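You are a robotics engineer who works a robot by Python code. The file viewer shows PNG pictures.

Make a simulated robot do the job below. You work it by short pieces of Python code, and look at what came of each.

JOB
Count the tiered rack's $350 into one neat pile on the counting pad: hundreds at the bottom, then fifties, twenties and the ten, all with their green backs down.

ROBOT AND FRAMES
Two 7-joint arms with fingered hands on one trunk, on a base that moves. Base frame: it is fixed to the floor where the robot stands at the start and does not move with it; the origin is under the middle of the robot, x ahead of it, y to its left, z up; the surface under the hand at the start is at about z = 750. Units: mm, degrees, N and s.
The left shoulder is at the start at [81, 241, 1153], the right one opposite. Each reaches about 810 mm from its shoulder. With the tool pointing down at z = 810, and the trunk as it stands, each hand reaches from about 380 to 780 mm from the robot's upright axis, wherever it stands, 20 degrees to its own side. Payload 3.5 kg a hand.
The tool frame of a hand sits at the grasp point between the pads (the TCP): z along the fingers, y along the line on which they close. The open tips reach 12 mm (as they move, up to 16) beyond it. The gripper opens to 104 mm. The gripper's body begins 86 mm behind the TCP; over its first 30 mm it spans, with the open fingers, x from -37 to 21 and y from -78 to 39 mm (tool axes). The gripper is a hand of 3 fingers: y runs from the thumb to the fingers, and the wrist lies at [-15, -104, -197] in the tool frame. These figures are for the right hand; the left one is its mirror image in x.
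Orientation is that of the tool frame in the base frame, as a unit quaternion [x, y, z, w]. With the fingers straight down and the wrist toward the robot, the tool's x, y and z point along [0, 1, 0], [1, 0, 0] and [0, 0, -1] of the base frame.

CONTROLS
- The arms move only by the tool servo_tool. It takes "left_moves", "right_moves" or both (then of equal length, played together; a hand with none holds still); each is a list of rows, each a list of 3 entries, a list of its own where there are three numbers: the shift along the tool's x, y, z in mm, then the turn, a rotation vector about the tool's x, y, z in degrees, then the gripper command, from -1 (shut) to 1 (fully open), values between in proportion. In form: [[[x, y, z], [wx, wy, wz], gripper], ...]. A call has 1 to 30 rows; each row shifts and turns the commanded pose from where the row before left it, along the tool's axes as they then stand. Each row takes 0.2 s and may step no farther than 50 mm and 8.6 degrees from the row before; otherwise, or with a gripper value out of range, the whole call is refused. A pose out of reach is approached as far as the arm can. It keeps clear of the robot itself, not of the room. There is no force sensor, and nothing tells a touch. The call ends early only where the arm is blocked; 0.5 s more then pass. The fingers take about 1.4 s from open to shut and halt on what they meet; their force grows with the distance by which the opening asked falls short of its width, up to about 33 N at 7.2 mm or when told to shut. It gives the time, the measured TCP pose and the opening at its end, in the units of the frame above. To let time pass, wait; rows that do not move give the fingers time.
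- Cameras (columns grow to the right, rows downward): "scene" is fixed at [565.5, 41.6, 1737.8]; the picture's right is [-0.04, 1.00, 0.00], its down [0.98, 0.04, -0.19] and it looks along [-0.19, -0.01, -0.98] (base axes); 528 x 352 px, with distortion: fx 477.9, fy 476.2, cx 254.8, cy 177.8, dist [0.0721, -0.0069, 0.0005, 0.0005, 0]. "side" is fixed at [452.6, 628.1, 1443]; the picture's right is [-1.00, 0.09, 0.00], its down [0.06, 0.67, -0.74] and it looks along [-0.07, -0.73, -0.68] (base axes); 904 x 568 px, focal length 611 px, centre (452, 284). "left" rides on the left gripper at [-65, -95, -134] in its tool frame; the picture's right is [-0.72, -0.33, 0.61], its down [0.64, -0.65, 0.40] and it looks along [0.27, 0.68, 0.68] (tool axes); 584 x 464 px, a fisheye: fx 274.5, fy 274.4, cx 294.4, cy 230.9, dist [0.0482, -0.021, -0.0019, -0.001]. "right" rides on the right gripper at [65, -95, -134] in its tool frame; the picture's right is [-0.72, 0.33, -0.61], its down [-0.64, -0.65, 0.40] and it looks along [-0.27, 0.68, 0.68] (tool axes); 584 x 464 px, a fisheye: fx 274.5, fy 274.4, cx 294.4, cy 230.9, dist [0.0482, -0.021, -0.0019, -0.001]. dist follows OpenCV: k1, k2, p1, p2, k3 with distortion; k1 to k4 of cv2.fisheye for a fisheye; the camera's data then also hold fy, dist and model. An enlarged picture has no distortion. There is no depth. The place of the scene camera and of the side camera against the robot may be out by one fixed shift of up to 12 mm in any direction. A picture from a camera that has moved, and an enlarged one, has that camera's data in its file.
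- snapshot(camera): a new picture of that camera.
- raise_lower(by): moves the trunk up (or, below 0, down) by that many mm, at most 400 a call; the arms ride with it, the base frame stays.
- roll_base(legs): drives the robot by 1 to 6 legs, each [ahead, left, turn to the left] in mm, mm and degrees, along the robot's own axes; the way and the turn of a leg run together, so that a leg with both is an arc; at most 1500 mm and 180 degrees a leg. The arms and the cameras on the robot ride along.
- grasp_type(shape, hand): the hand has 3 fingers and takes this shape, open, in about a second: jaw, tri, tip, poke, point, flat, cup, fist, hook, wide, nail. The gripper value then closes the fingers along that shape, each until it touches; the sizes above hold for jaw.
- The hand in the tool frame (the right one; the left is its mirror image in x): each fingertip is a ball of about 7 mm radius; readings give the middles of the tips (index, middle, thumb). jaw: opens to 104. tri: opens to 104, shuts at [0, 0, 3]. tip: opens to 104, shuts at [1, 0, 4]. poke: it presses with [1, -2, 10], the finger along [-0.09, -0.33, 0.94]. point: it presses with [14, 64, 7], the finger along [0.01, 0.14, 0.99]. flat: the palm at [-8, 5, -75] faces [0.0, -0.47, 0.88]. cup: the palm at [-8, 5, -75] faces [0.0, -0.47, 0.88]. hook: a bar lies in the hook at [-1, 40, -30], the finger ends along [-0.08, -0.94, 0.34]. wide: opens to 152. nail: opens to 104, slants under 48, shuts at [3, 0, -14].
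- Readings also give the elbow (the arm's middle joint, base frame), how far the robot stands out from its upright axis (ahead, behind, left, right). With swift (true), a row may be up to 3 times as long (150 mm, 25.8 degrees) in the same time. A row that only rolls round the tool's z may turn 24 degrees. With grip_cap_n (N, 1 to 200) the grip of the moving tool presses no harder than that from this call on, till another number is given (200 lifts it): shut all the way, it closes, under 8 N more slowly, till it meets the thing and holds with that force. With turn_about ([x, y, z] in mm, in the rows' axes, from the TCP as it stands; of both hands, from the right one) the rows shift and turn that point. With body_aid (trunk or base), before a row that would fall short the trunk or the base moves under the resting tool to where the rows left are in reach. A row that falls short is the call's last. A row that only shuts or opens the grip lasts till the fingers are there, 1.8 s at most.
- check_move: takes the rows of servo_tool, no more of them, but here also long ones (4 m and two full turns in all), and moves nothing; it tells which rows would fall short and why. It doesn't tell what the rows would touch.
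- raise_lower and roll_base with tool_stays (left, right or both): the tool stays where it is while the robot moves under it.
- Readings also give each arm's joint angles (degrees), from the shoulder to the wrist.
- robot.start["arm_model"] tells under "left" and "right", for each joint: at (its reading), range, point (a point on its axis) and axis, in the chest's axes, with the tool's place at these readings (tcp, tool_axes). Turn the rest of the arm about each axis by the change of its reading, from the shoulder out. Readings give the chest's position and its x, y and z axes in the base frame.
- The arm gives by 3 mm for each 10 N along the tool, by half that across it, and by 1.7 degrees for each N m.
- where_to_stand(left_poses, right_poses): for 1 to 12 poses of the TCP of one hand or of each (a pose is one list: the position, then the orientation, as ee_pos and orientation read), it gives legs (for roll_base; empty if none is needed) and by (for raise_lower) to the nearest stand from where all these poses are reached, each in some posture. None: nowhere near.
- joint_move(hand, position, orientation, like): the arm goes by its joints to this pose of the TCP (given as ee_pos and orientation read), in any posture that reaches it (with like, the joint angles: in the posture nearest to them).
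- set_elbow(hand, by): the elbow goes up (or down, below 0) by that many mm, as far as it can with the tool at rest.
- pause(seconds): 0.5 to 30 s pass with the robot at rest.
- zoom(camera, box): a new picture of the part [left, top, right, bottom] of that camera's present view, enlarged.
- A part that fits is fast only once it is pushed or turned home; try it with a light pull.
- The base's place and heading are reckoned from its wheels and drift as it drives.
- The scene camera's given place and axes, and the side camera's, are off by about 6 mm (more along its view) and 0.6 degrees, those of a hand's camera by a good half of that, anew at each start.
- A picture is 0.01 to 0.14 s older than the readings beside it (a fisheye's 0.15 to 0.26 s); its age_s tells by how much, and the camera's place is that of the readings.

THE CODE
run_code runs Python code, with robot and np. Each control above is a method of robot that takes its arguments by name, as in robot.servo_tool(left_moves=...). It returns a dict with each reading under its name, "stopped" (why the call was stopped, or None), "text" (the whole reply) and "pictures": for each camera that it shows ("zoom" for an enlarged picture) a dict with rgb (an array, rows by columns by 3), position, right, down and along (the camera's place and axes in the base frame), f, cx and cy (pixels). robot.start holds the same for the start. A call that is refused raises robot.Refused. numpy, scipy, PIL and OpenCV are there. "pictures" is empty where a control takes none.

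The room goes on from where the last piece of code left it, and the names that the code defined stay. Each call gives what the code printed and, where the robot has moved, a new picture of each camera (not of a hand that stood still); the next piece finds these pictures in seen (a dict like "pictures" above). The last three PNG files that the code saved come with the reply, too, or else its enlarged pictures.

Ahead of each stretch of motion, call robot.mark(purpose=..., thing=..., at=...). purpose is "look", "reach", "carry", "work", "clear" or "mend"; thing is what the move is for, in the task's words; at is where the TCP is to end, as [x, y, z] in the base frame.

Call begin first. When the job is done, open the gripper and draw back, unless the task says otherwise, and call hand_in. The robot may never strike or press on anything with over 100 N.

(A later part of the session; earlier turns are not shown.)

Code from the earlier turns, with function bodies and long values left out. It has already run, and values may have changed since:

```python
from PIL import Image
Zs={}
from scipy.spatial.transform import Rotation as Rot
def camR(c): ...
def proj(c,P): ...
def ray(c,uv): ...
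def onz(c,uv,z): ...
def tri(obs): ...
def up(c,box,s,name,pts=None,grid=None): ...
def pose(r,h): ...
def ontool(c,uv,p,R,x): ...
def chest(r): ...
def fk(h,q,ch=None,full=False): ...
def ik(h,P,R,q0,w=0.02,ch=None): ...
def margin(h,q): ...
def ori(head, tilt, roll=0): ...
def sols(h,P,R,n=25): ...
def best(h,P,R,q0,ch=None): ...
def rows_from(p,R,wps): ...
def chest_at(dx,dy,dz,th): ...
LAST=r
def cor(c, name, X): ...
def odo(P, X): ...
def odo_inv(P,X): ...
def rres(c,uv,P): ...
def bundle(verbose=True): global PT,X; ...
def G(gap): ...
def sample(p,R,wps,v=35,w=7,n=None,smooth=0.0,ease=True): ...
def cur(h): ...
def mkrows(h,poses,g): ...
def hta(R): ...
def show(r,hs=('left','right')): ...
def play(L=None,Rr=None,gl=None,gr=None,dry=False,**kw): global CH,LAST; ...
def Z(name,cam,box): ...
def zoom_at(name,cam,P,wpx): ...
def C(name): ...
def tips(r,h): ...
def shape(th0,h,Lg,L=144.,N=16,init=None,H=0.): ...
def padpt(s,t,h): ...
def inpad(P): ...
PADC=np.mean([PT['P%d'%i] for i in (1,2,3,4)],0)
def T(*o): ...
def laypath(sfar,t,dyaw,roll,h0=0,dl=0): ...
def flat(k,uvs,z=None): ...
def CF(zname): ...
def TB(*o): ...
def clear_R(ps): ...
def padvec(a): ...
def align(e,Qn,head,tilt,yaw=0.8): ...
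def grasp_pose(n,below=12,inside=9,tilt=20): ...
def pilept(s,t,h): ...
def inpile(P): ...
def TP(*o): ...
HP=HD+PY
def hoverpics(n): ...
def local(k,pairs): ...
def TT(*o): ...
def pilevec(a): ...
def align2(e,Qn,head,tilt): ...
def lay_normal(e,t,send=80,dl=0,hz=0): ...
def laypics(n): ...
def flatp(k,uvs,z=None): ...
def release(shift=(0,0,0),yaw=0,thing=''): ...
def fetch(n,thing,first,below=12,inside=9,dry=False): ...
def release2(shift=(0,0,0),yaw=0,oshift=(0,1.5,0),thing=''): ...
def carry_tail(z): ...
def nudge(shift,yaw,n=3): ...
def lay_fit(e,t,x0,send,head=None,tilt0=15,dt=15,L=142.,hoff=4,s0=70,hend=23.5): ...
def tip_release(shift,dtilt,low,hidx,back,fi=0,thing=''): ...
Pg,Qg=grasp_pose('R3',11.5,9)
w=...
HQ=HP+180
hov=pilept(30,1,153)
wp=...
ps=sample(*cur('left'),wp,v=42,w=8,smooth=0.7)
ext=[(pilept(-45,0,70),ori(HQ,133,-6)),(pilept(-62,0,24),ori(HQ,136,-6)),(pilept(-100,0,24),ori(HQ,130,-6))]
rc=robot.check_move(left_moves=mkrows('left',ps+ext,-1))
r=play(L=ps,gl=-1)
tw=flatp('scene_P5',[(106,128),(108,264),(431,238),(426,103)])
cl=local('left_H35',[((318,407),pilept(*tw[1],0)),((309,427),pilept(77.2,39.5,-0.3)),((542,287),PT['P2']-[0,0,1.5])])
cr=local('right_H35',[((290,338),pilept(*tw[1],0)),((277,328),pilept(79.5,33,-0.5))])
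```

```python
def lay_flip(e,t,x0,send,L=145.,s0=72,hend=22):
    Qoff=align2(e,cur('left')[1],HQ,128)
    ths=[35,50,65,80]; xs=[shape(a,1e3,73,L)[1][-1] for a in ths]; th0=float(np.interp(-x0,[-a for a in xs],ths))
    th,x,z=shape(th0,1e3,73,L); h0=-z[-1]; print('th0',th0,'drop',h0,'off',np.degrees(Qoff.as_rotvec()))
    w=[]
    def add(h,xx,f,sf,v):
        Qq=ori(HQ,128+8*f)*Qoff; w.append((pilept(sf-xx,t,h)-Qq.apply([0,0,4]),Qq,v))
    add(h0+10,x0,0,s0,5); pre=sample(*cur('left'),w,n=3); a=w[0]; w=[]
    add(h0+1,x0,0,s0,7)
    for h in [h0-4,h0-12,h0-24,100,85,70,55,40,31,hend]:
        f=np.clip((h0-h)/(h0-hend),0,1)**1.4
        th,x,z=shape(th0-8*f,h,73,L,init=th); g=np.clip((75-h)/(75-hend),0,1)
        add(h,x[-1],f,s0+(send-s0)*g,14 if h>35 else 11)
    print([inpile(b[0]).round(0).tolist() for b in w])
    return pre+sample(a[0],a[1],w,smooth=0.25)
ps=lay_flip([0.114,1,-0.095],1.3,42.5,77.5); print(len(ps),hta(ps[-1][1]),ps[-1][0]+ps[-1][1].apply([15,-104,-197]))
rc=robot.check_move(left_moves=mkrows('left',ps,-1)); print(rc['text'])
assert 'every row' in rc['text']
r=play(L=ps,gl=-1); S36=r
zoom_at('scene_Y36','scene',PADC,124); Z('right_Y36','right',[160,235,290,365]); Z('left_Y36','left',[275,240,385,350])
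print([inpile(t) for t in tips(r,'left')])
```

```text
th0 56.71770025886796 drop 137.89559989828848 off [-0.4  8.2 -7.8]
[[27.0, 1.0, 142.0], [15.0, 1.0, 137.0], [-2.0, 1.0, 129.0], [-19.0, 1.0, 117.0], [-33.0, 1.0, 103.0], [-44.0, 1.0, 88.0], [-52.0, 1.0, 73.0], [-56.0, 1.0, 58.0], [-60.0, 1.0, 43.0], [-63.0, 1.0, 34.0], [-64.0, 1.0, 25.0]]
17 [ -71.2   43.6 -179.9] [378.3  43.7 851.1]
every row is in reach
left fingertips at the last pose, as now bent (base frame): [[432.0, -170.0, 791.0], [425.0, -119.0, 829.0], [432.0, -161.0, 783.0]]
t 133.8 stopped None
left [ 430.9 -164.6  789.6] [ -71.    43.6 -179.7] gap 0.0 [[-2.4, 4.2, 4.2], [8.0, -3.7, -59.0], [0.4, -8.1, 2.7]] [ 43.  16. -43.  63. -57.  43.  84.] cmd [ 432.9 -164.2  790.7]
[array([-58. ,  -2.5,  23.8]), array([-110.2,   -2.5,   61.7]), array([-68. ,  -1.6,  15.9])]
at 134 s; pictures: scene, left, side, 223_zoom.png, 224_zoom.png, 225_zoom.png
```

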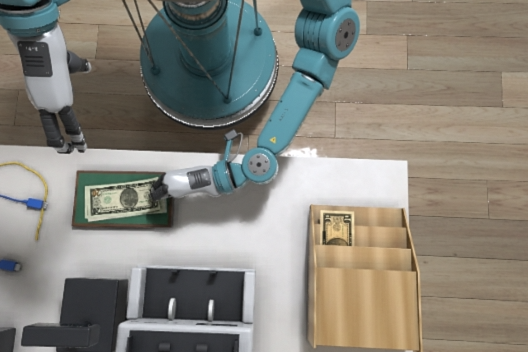

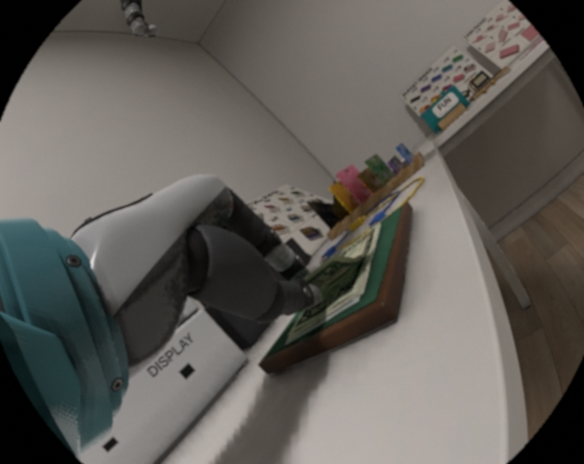

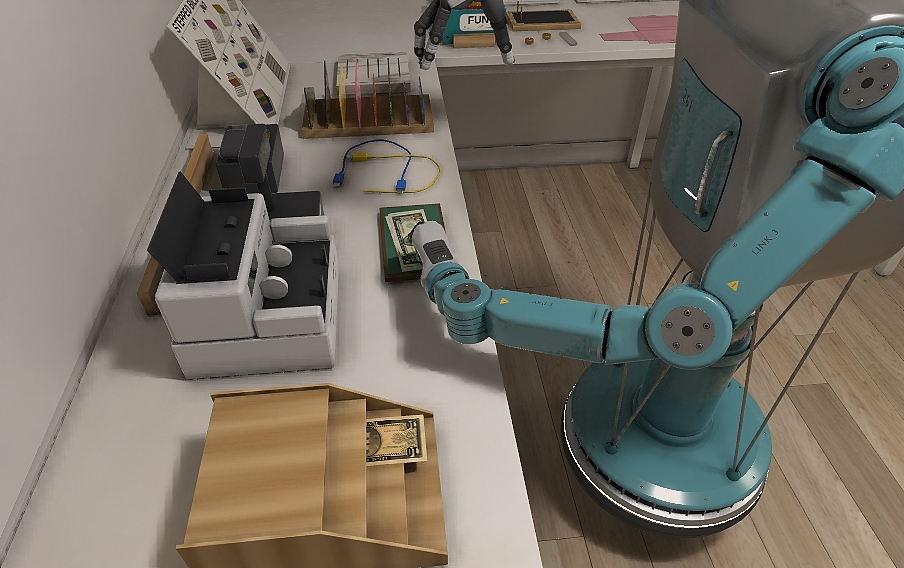

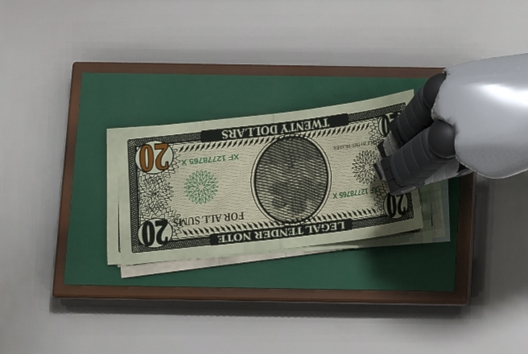

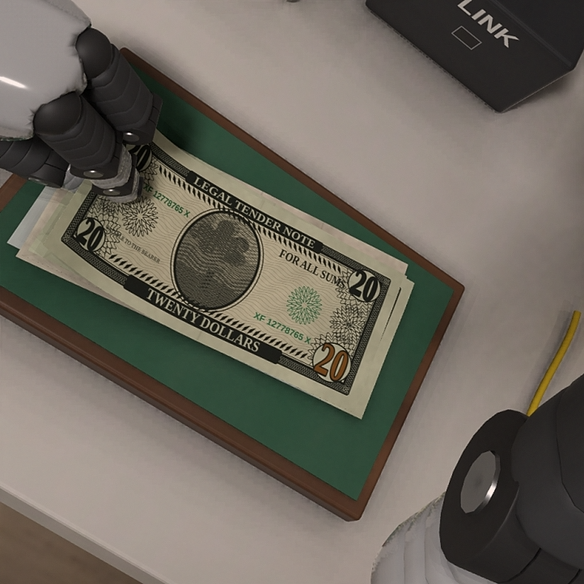

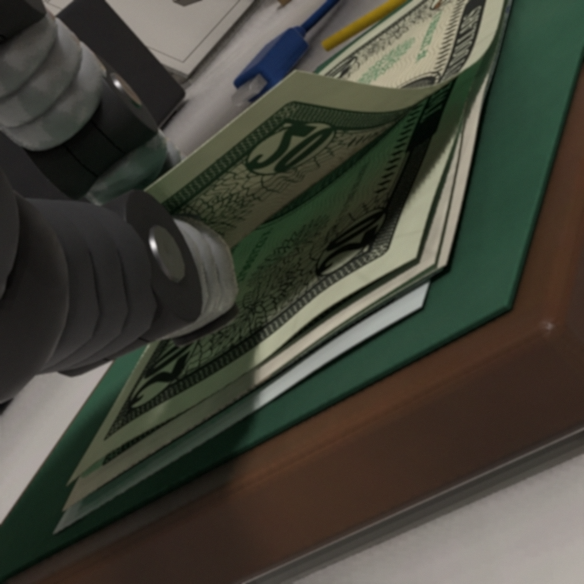

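```python
print('new far',TT(('scene_Y36',(117,127)),('right_Y36',(352,415))),TT(('scene_Y36',(120,263)),('right_Y36',(402,276))))
print('tw1 far',TT(('scene_Y36',(106,128)),('right_Y36',(362,419))),TT(('scene_Y36',(108,264)),('right_Y36',(415,282))))
print('h1 near',TT(('scene_P5',(444,107)),('right_Y36',(7,243))),'f1 near',TT(('scene_P5',(432,100)),('right_Y36',(17,256))))
print('new near',TT(('scene_Y36',(413,89)),('right_Y36',(42,236))),TT(('scene_Y36',(413,89)),('left_Y36',(295,70))))
```

```text
new far (array([ 77.1, -33.9,   1.2]), array([0.1, 0.1])) (array([76.3, 32.5,  0.3]), array([0.7, 0.7]))
tw1 far (array([ 82.1, -33.7,   1.6]), array([0.1, 0.1])) (array([82.5, 32.5,  1.3]), array([0.1, 0.1]))
h1 near (array([-81.1, -31.3,  -2.1]), array([0.1, 0.1])) f1 near (array([-75.7, -34.7,   0.3]), array([0.1, 0.1]))
new near (array([-73.7, -34.2,  33.2]), array([0.6, 0.6])) (array([-71.4, -36.7,  29.3]), array([1.9, 1.9]))
at 134 s; pictures: none, as the robot has not moved
```

```python
r=tip_release((1.5,2,0),15,4,15.5,[2,5],fi=2,thing='second twenty on the pile'); S37=r
zoom_at('scene_Y37','scene',PADC,124); Z('right_Y37','right',[160,235,290,365]); Z('left_Y37','left',[275,240,405,370])
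print([inpile(t) for t in tips(r,'left')])
```

```text
[[-66.9, 58.2, -174.3], [-66.9, 58.2, -174.3]] 186.0
t 135.6 stopped None
left [ 435.9 -163.7  791.1] [ -67.    58.3 -174.6] gap 13.4 [[-1.4, 14.6, 4.8], [7.9, -3.5, -47.6], [0.7, -14.3, 2.8]] [ 53.  22. -60.  72. -73.  33. 110.] cmd [ 436.2 -163.1  792.6]
[array([-49.6,   5.1,  28.6]), array([-93.1,   4.3,  64.2]), array([-75.3,   2.9,  15.3])]
at 136 s; pictures: scene, left, side, 228_zoom.png, 229_zoom.png, 230_zoom.png
```

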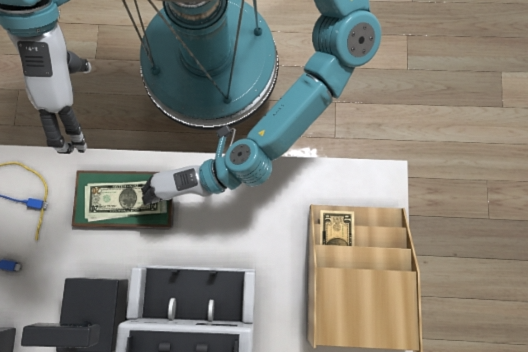

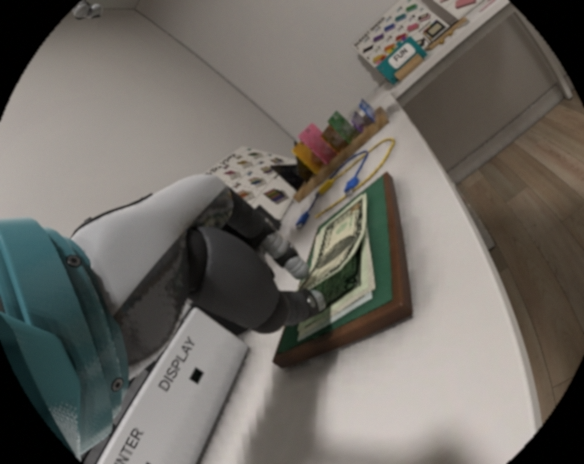

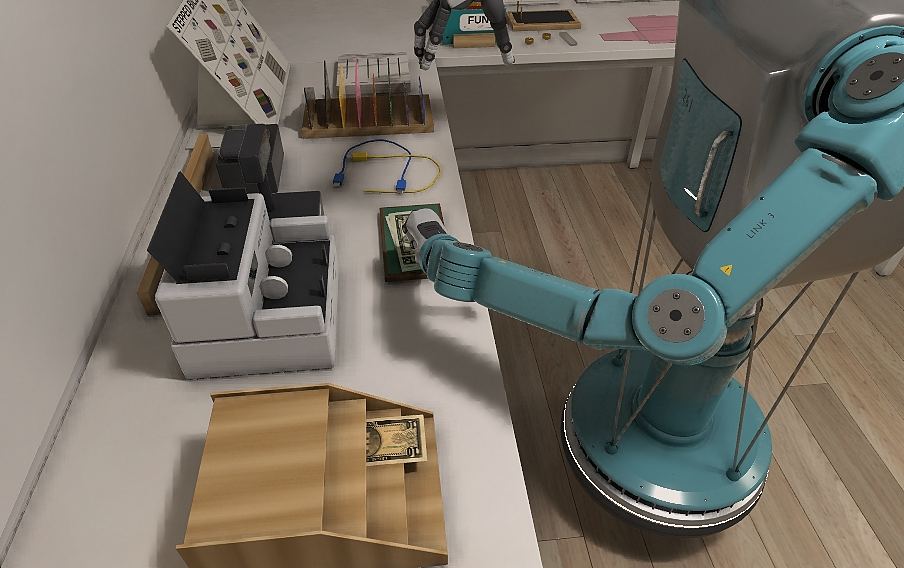

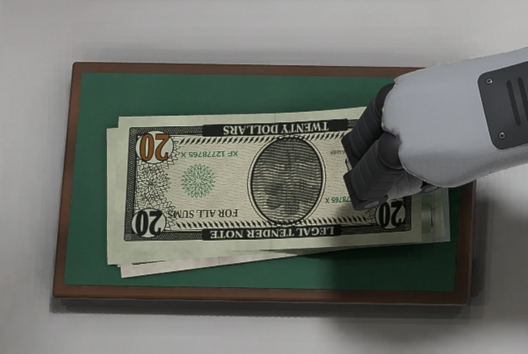

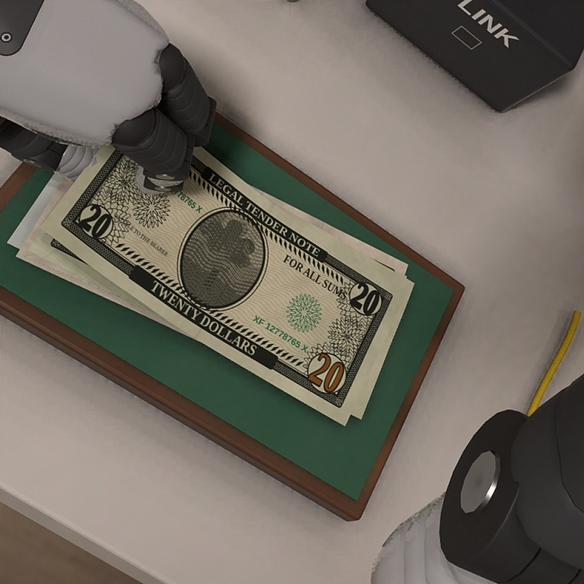

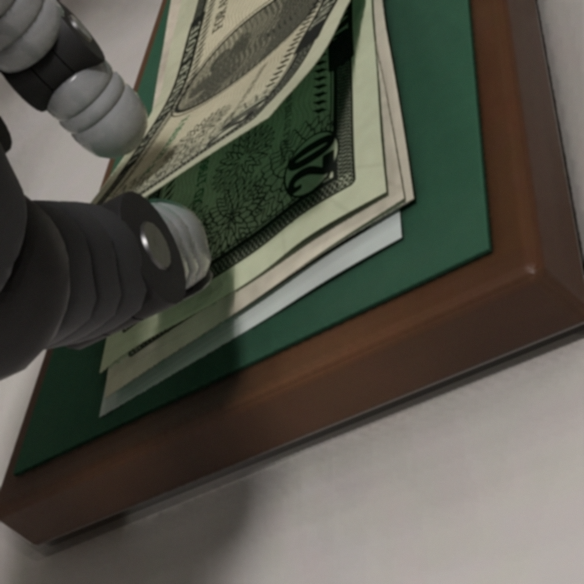

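```python
print('far',flatp('scene_Y37',[(118,116),(114,252)],PADC[2]+2))
P,Qq=cur('left')
robot.mark(purpose='mend',thing='second twenty, askew on the pile',at=(P+pilevec([0.5,-6,0])).tolist())
r=play(L=[(P+pilevec([0.3,-2,0]),Qq),(P+pilevec([0.5,-4.5,0]),Qq),(P+pilevec([0.5,-6,0]),Qq)],gl=G(13)); S38=r
zoom_at('scene_Y38','scene',PADC,124); Z('right_Y38','right',[160,235,290,365]); Z('left_Y38','left',[275,240,405,370])
print([inpile(t) for t in tips(r,'left')])
```

```text
far [array([ 76.2, -39.1]), array([79.2, 27.1])]
t 136.8 stopped None
left [ 427.9 -164.6  791.4] [ -66.8   58.2 -174.4] gap 13.4 [[-1.4, 14.6, 4.8], [7.9, -3.5, -47.6], [0.7, -14.3, 2.8]] [ 53.  23. -61.  74. -74.  32. 111.] cmd [ 430.3 -164.3  792.6]
[array([-49.7,  -2.9,  29. ]), array([-93.3,  -3.8,  64.5]), array([-75.4,  -5.1,  15.6])]
at 137 s; pictures: scene, left, side, 233_zoom.png, 234_zoom.png, 235_zoom.png
```

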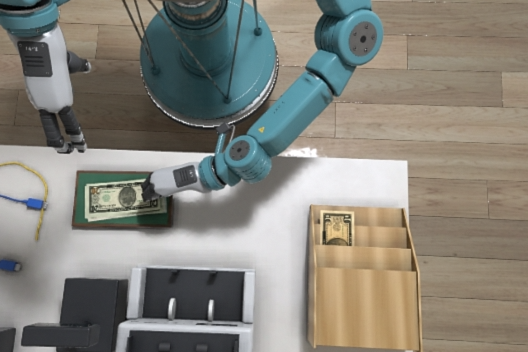

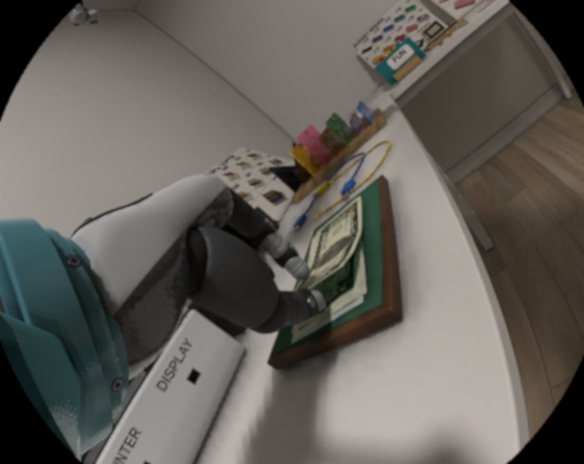

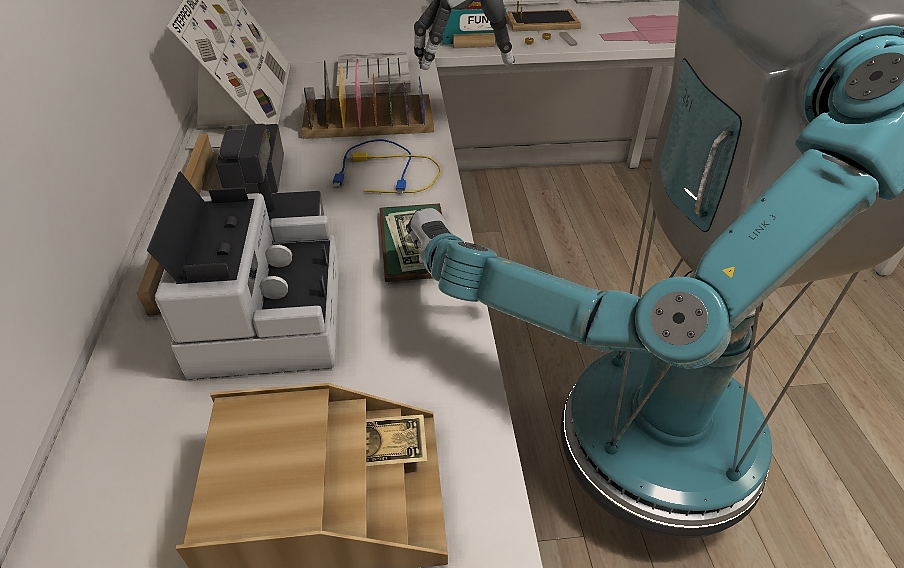

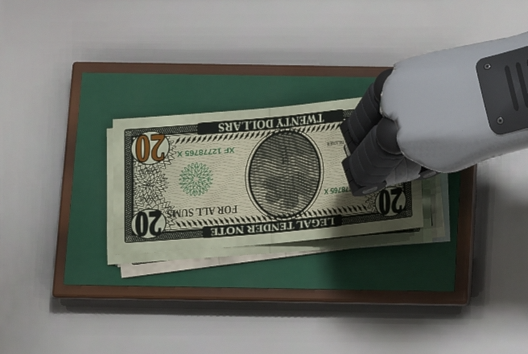

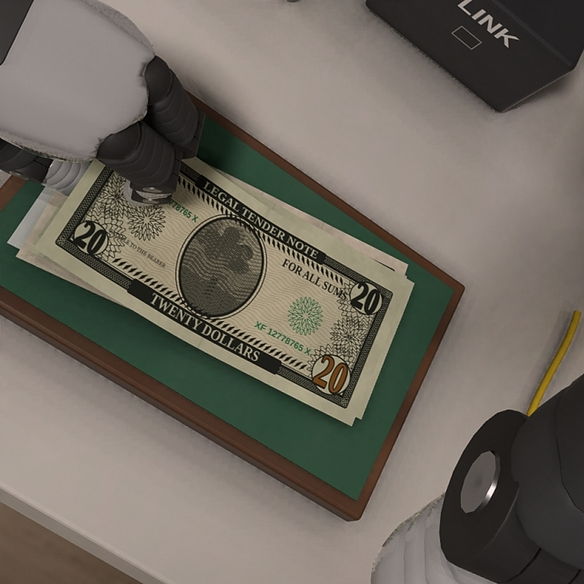

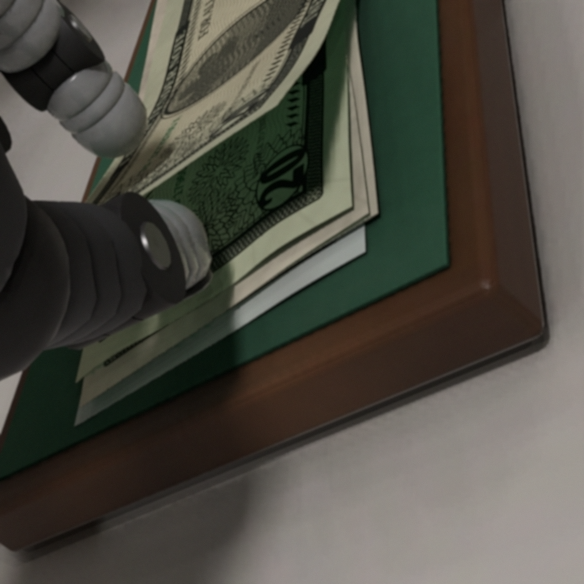

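```python
print('far',flatp('scene_Y38',[(112,119),(112,255)],PADC[2]+2))
P,Qq=cur('left')
W0=P+Qq.apply([0.7,-14.3,2.8]); axis=pilevec([0,1,0])
ps=[];gs=[]
for f,g in [(0.5,G(7)),(1,-1),(1,-1)]:
    Qf=Rot.from_rotvec(axis*np.radians(-8*f))*Qq
    ps.append((W0+pilevec([2*f,0,1.5*f])-Qf.apply([0.5,-14.3+6.5*f,3.2]),Qf)); gs.append(g)
r=play(L=ps,gl=gs,grip_cap_n=8)
r=nudge((1.5,4,0),0.8,3); S39=r
zoom_at('scene_Y39','scene',PADC,124); Z('right_Y39','right',[160,235,290,365]); Z('left_Y39','left',[275,240,405,370])
print([inpile(t) for t in tips(r,'left')])
```

```text
far [array([ 79.1, -37.8]), array([80.2, 28.5])]
t 137.8 stopped None
left [ 427.6 -160.3  791.1] [ -69.5   50.6 -177.6] gap 0.0 [[-1.4, 6.9, 5.3], [9.5, -3.8, -47.0], [0.2, -6.9, 3.0]] [ 46.  21. -51.  70. -64.  37.  96.] cmd [ 429.  -159.8  791.7]
t 138.9 stopped None
left [ 431.2 -160.1  790.4] [ -69.    50.1 -177.6] gap 0.0 [[-4.7, 6.8, 5.2], [9.0, -3.1, -52.9], [-2.6, -5.2, 4.1]] [ 46.  20. -51.  69. -63.  37.  95.] cmd [ 433.1 -160.8  791.7]
[array([-59.4,  -3.3,  24.7]), array([-105.9,   -0. ,   63.3]), array([-69.6,  -3.1,  17.9])]
at 139 s; pictures: scene, left, side, 239_zoom.png, 240_zoom.png, 241_zoom.png
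```

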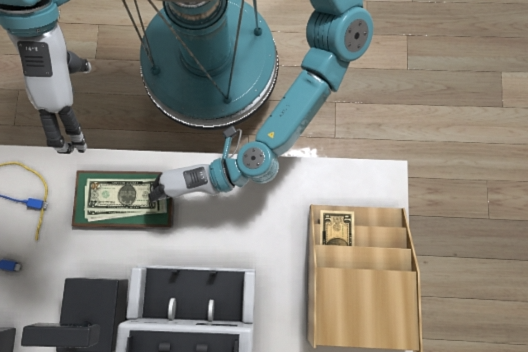

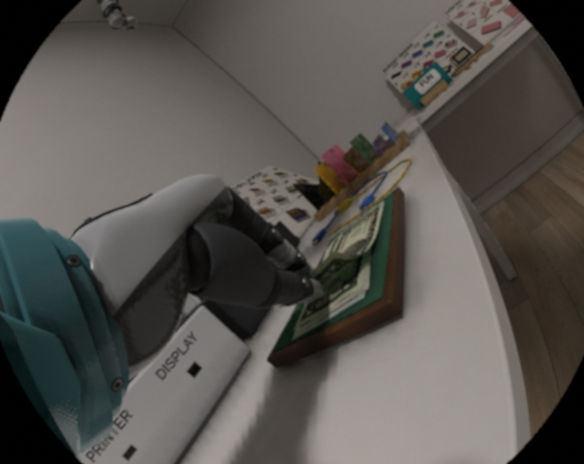

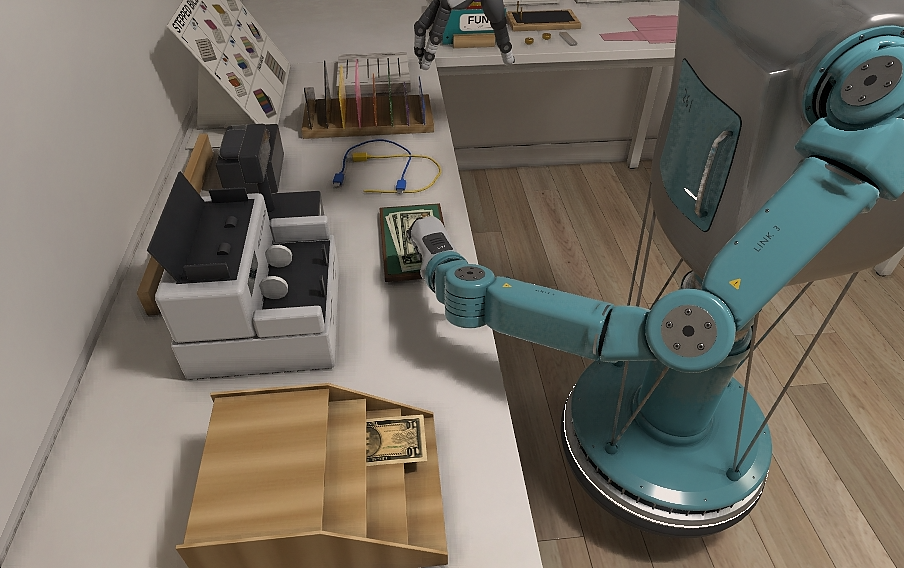

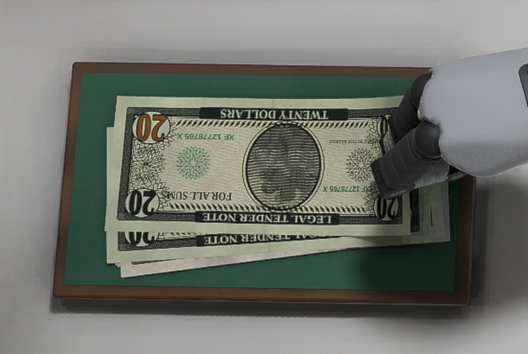

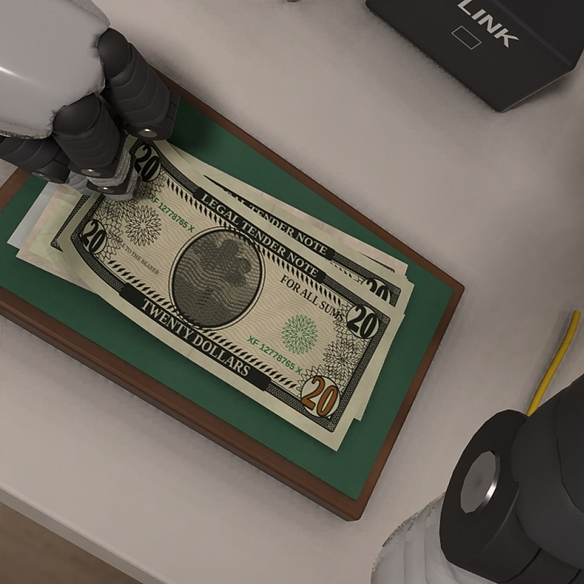

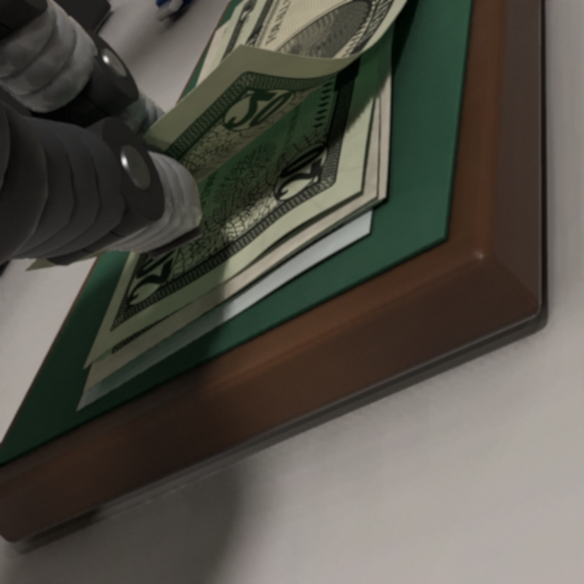

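```python
print('far',flatp('scene_Y39',[(117,96),(105,230)],PADC[2]+2))
r=nudge((0,0,0),7.8,5); S40=r
zoom_at('scene_Y40','scene',PADC,124); Z('right_Y40','right',[160,235,290,365])
print([inpile(t) for t in tips(r,'left')])
```

```text
far [array([ 76.5, -49. ]), array([83.3, 16.1])]
t 140.2 stopped None
left [ 431.1 -160.5  790.3] [ -61.1   50.5 -177.6] gap 0.0 [[-4.7, 6.8, 5.2], [9.2, -1.8, -59.0], [-2.6, -5.2, 4.1]] [ 44.  24. -55.  78. -69.  23. 105.] cmd [ 432.8 -160.9  791.7]
[array([-58.7,  -2.1,  24.5]), array([-107.6,   -6.1,   69. ]), array([-68.9,  -3.3,  17.8])]
at 140 s; pictures: scene, left, side, 244_zoom.png, 245_zoom.png
```

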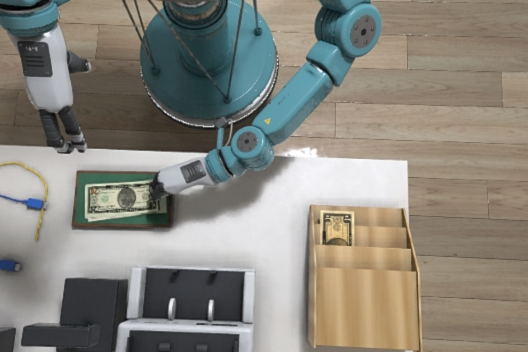

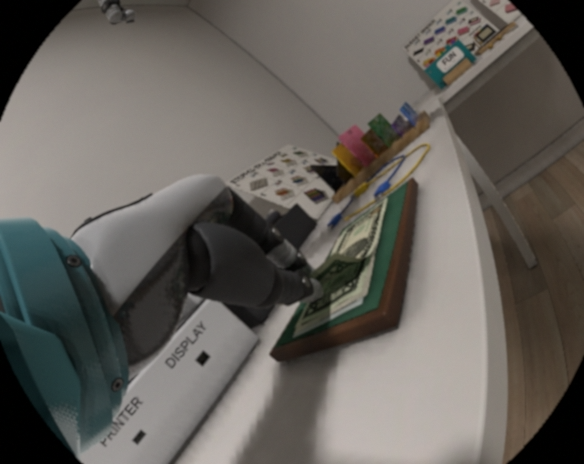

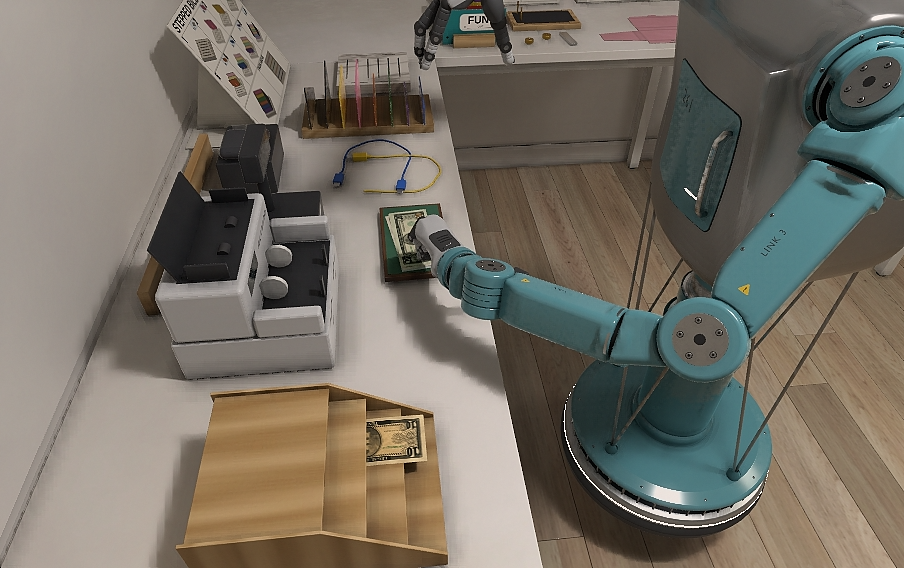

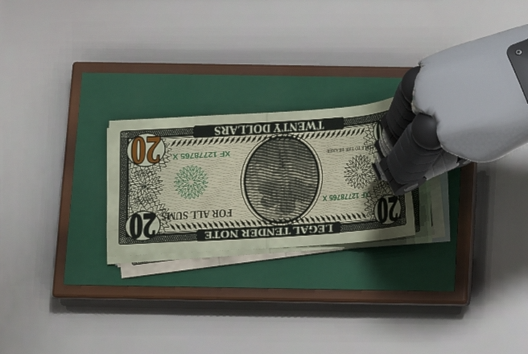

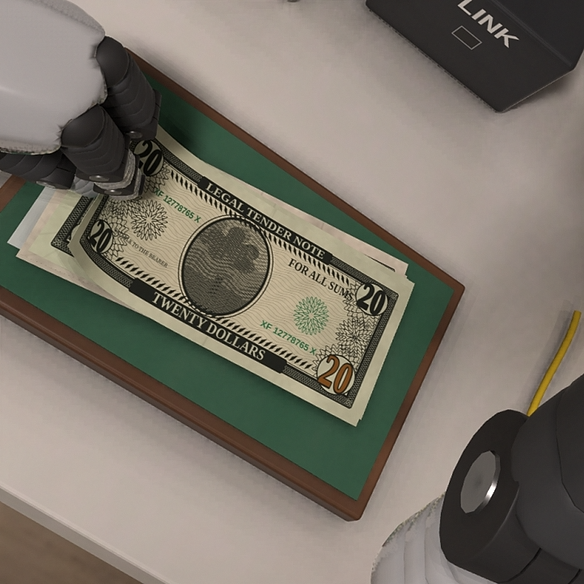

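```python
print('far',flatp('scene_Y40',[(109,120),(106,255)],PADC[2]+2.3))
r=nudge((-3.2,0.5,0),2.5,3); S41=r
zoom_at('scene_Y41','scene',PADC,124); Z('right_Y41','right',[160,235,290,365])
print([inpile(t) for t in tips(r,'left')])
```

```text
far [array([ 80.4, -37.4]), array([83. , 28.3])]
t 141.0 stopped None
left [ 431.2 -159.   790.3] [ -58.4   50.5 -177.5] gap 0.0 [[-4.7, 6.8, 5.2], [9.2, -1.8, -59.0], [-2.6, -5.2, 4.1]] [ 44.  25. -57.  80. -71.  19. 109.] cmd [ 432.8 -157.7  791.7]
[array([-60.1,  -1.4,  24.5]), array([-108.8,   -7.7,   69. ]), array([-70.2,  -3. ,  17.8])]
at 141 s; pictures: scene, left, side, 248_zoom.png, 249_zoom.png
```

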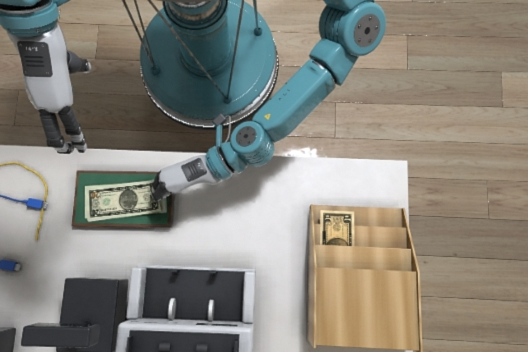

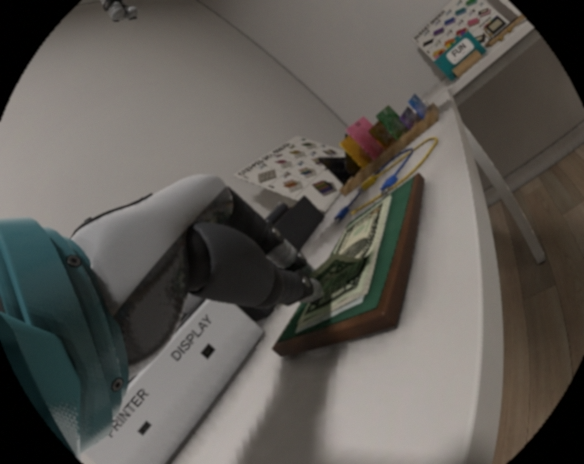

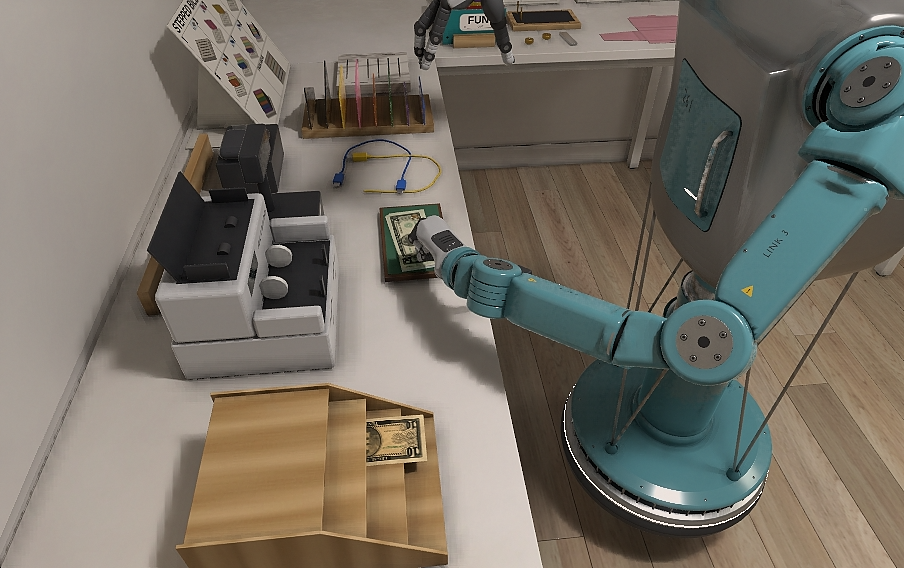

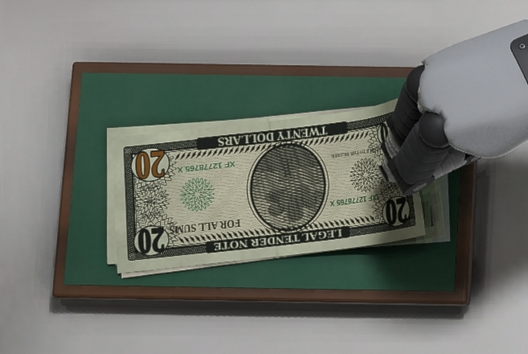

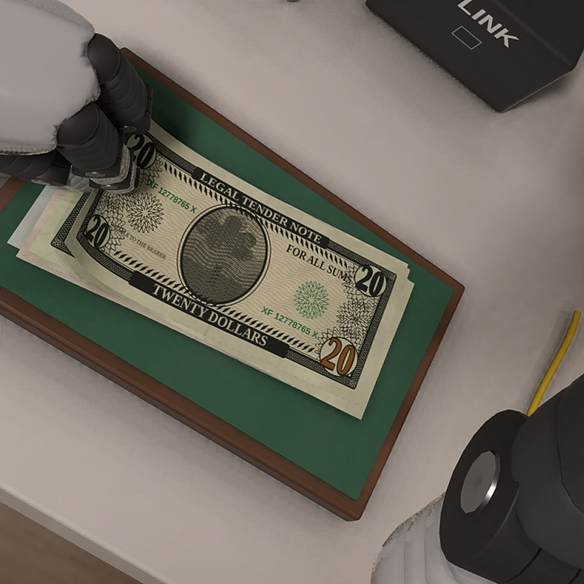

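```python
print('far',flatp('scene_Y41',[(112,137),(118,273)],PADC[2]+2.3))
r=tip_release((0,0,0),0,3,15.8,[1],fi=2,thing='second twenty on the pile'); S42=r
zoom_at('scene_Y42','scene',PADC,124); Z('right_Y42','right',[160,235,290,365]); Z('left_Y42','left',[275,240,405,370])
print([inpile(t) for t in tips(r,'left')])
```

```text
far [array([ 79.1, -28.9]), array([77.4, 37.4])]
[[-58.6, 50.4, -177.7], [-58.6, 50.4, -177.7]] 198.0
t 142.3 stopped None
left [ 433.6 -161.   793.4] [ -58.4   50.4 -177.6] gap 14.5 [[0.3, 13.3, 3.9], [9.1, -3.0, -46.6], [-0.6, -15.3, 3.6]] [ 45.  25. -58.  80. -71.  18. 110.] cmd [ 434.  -161.7  794.6]
[array([-55.8,   6.9,  32.9]), array([-100.2,   -2.8,   61.7]), array([-76.2,  -2. ,  14.9])]
at 142 s; pictures: scene, left, side, 252_zoom.png, 253_zoom.png, 254_zoom.png
```

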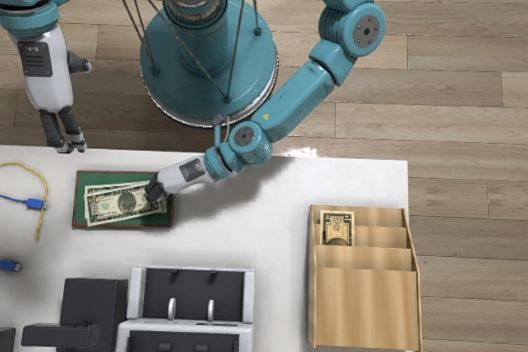

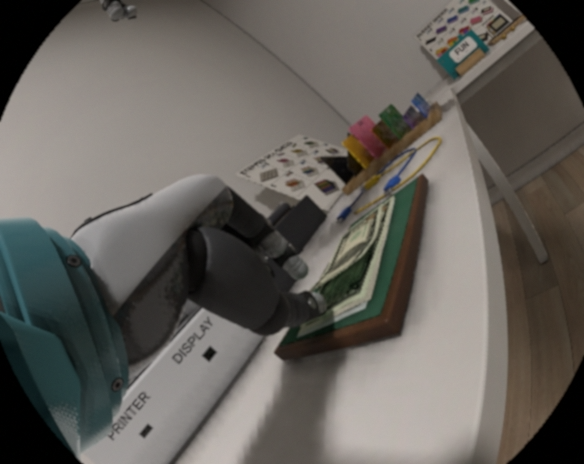

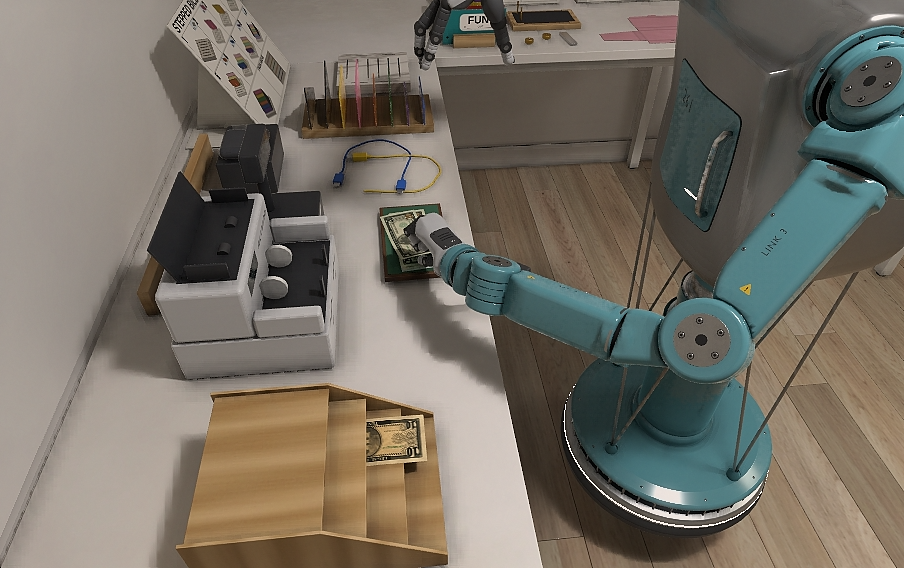

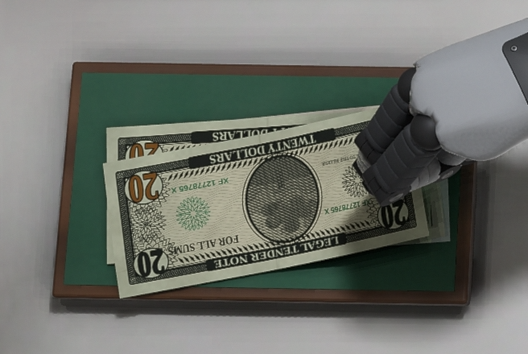

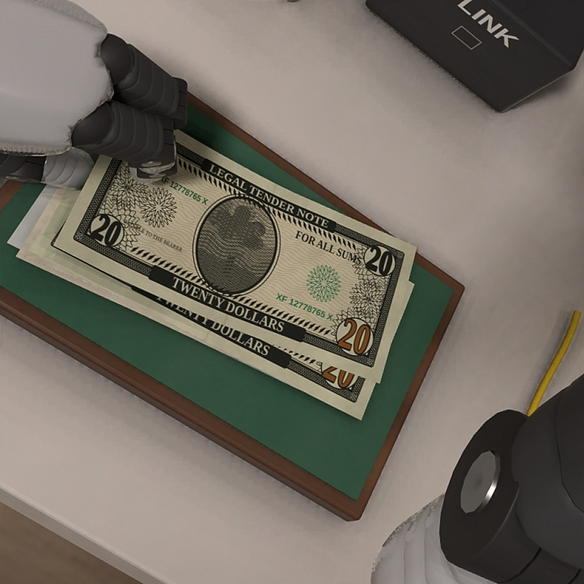

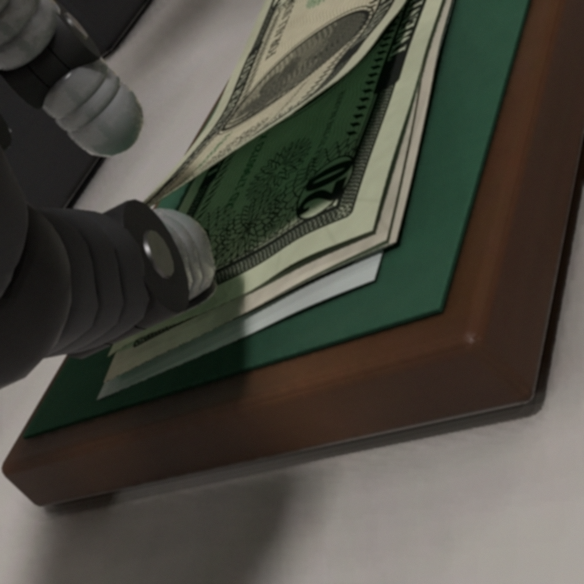

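```python
print('far',flatp('scene_Y42',[(103,163),(120,298)],PADC[2]+2.3))
P,Qq=cur('left')
robot.mark(purpose='mend',thing='second twenty, askew on the pile',at=P.tolist())
c1=np.array(LAST['left_fingertips'][2]); W0=P+Qq.apply(c1)
ps=[];gs=[]
for f,g in [(0.5,G(7)),(1,-1),(1,-1)]:
    ps.append((W0+pilevec([3*f,0,2*f])-Qq.apply(c1+(np.array([0,-7.3,3.4])-c1)*f),Qq)); gs.append(g)
r=play(L=ps,gl=gs,grip_cap_n=8); S43=r
zoom_at('scene_Y43','scene',PADC,124); Z('right_Y43','right',[160,235,290,365])
print([inpile(t) for t in tips(r,'left')])
```

```text
far [array([ 83.7, -16.5]), array([76.6, 49.4])]
t 143.4 stopped None
left [ 430.3 -159.4  791.8] [ -58.4   50.4 -177.6] gap 0.1 [[-1.8, 7.8, 5.5], [9.2, -3.5, -47.3], [-0.3, -7.0, 3.0]] [ 45.  25. -57.  80. -71.  18. 109.] cmd [ 431.  -159.6  791.3]
[array([-60.1,   0.7,  26.5]), array([-103.1,   -6. ,   60.3]), array([-72.7,  -2.6,  19.1])]
at 144 s; pictures: scene, left, side, 257_zoom.png, 258_zoom.png
```

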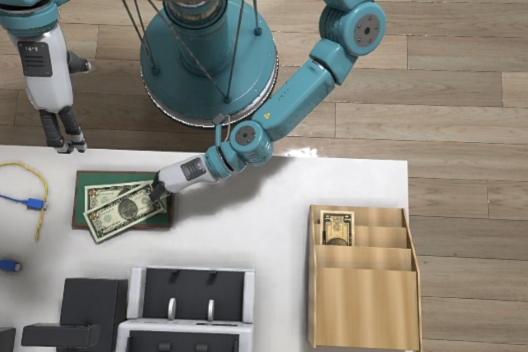

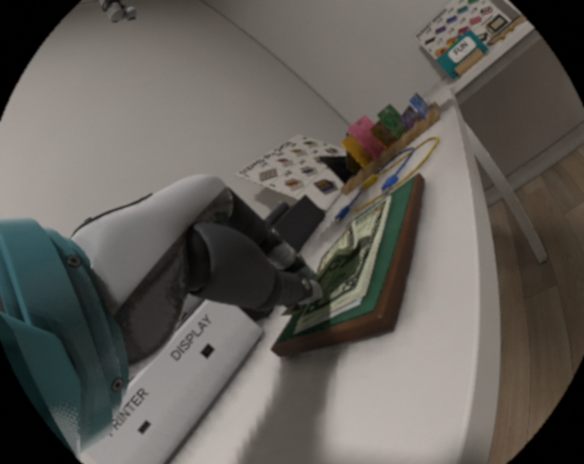

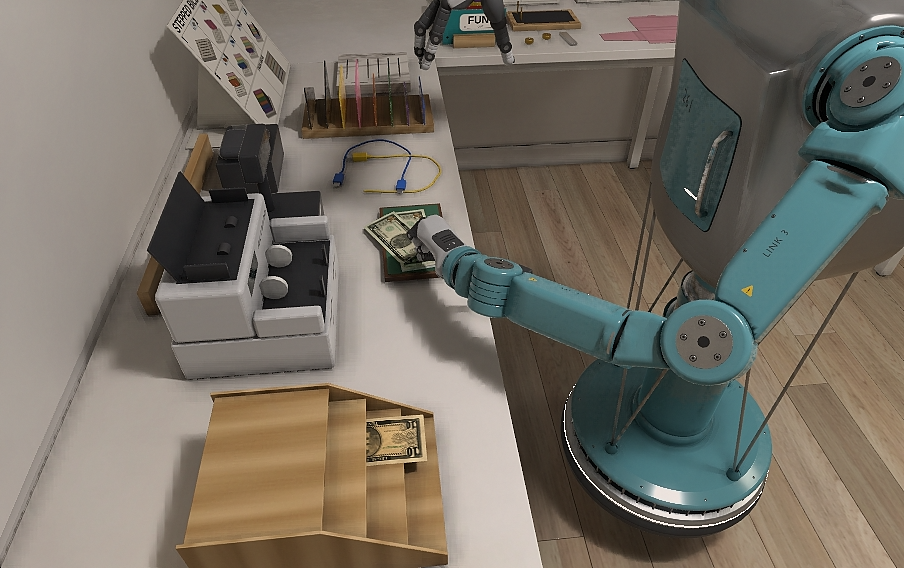

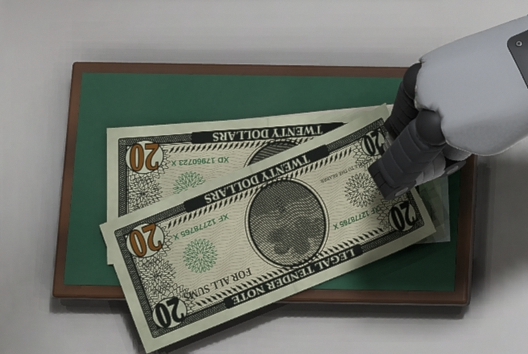

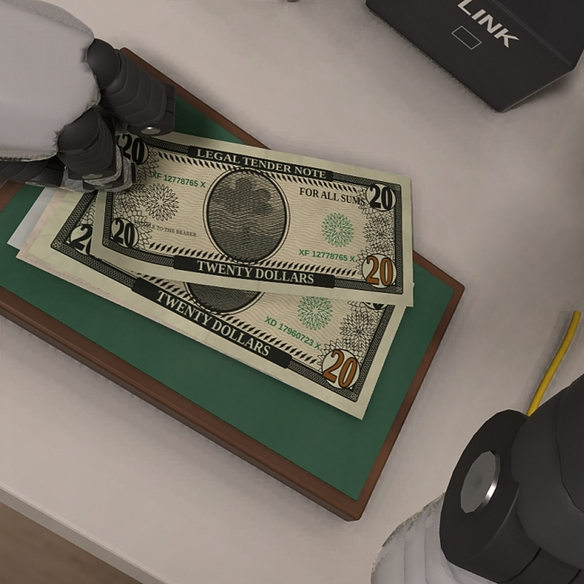

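```python
f=flatp('scene_Y43',[(100,225),(146,352)],PADC[2]+1); print('far',f, np.degrees(np.arctan2(-(f[1]-f[0])[0],(f[1]-f[0])[1])))
P,Qq=cur('left'); pin=P+Qq.apply([0,0,4])
Q2=Rot.from_rotvec(pilevec([0,1,0])*np.radians(-6))*Rot.from_euler('z',-17.5,degrees=True)*Qq
ps=sample(P,Qq,[(pin+pilevec([0,0.5,0])-Q2.apply([0,0,4]),Q2)],n=7)
r=play(L=ps,gl=-1); S44=r
zoom_at('scene_Y44','scene',PADC,124); Z('right_Y44','right',[160,235,290,365]); Z('left_Y44','left',[275,240,405,370])
print([inpile(t) for t in tips(r,'left')])
```

```text
far [array([86. , 13.4]), array([65.2, 76. ])] 18.422101281728377
t 146.4 stopped None
left [ 430.2 -159.1  790.5] [ -77.    44.4 -178.8] gap 0.1 [[-2.8, 7.1, 3.9], [8.5, -2.0, -58.6], [-1.3, -5.8, 4.4]] [ 47.  15. -44.  55. -55.  52.  80.] cmd [ 432.2 -158.9  791. ]
[array([-61.9,  -3.4,  26.9]), array([-113.7,    3. ,   64.2]), array([-70.7,  -2.5,  17.3])]
at 146 s; pictures: scene, left, side, 261_zoom.png, 262_zoom.png, 263_zoom.png
```

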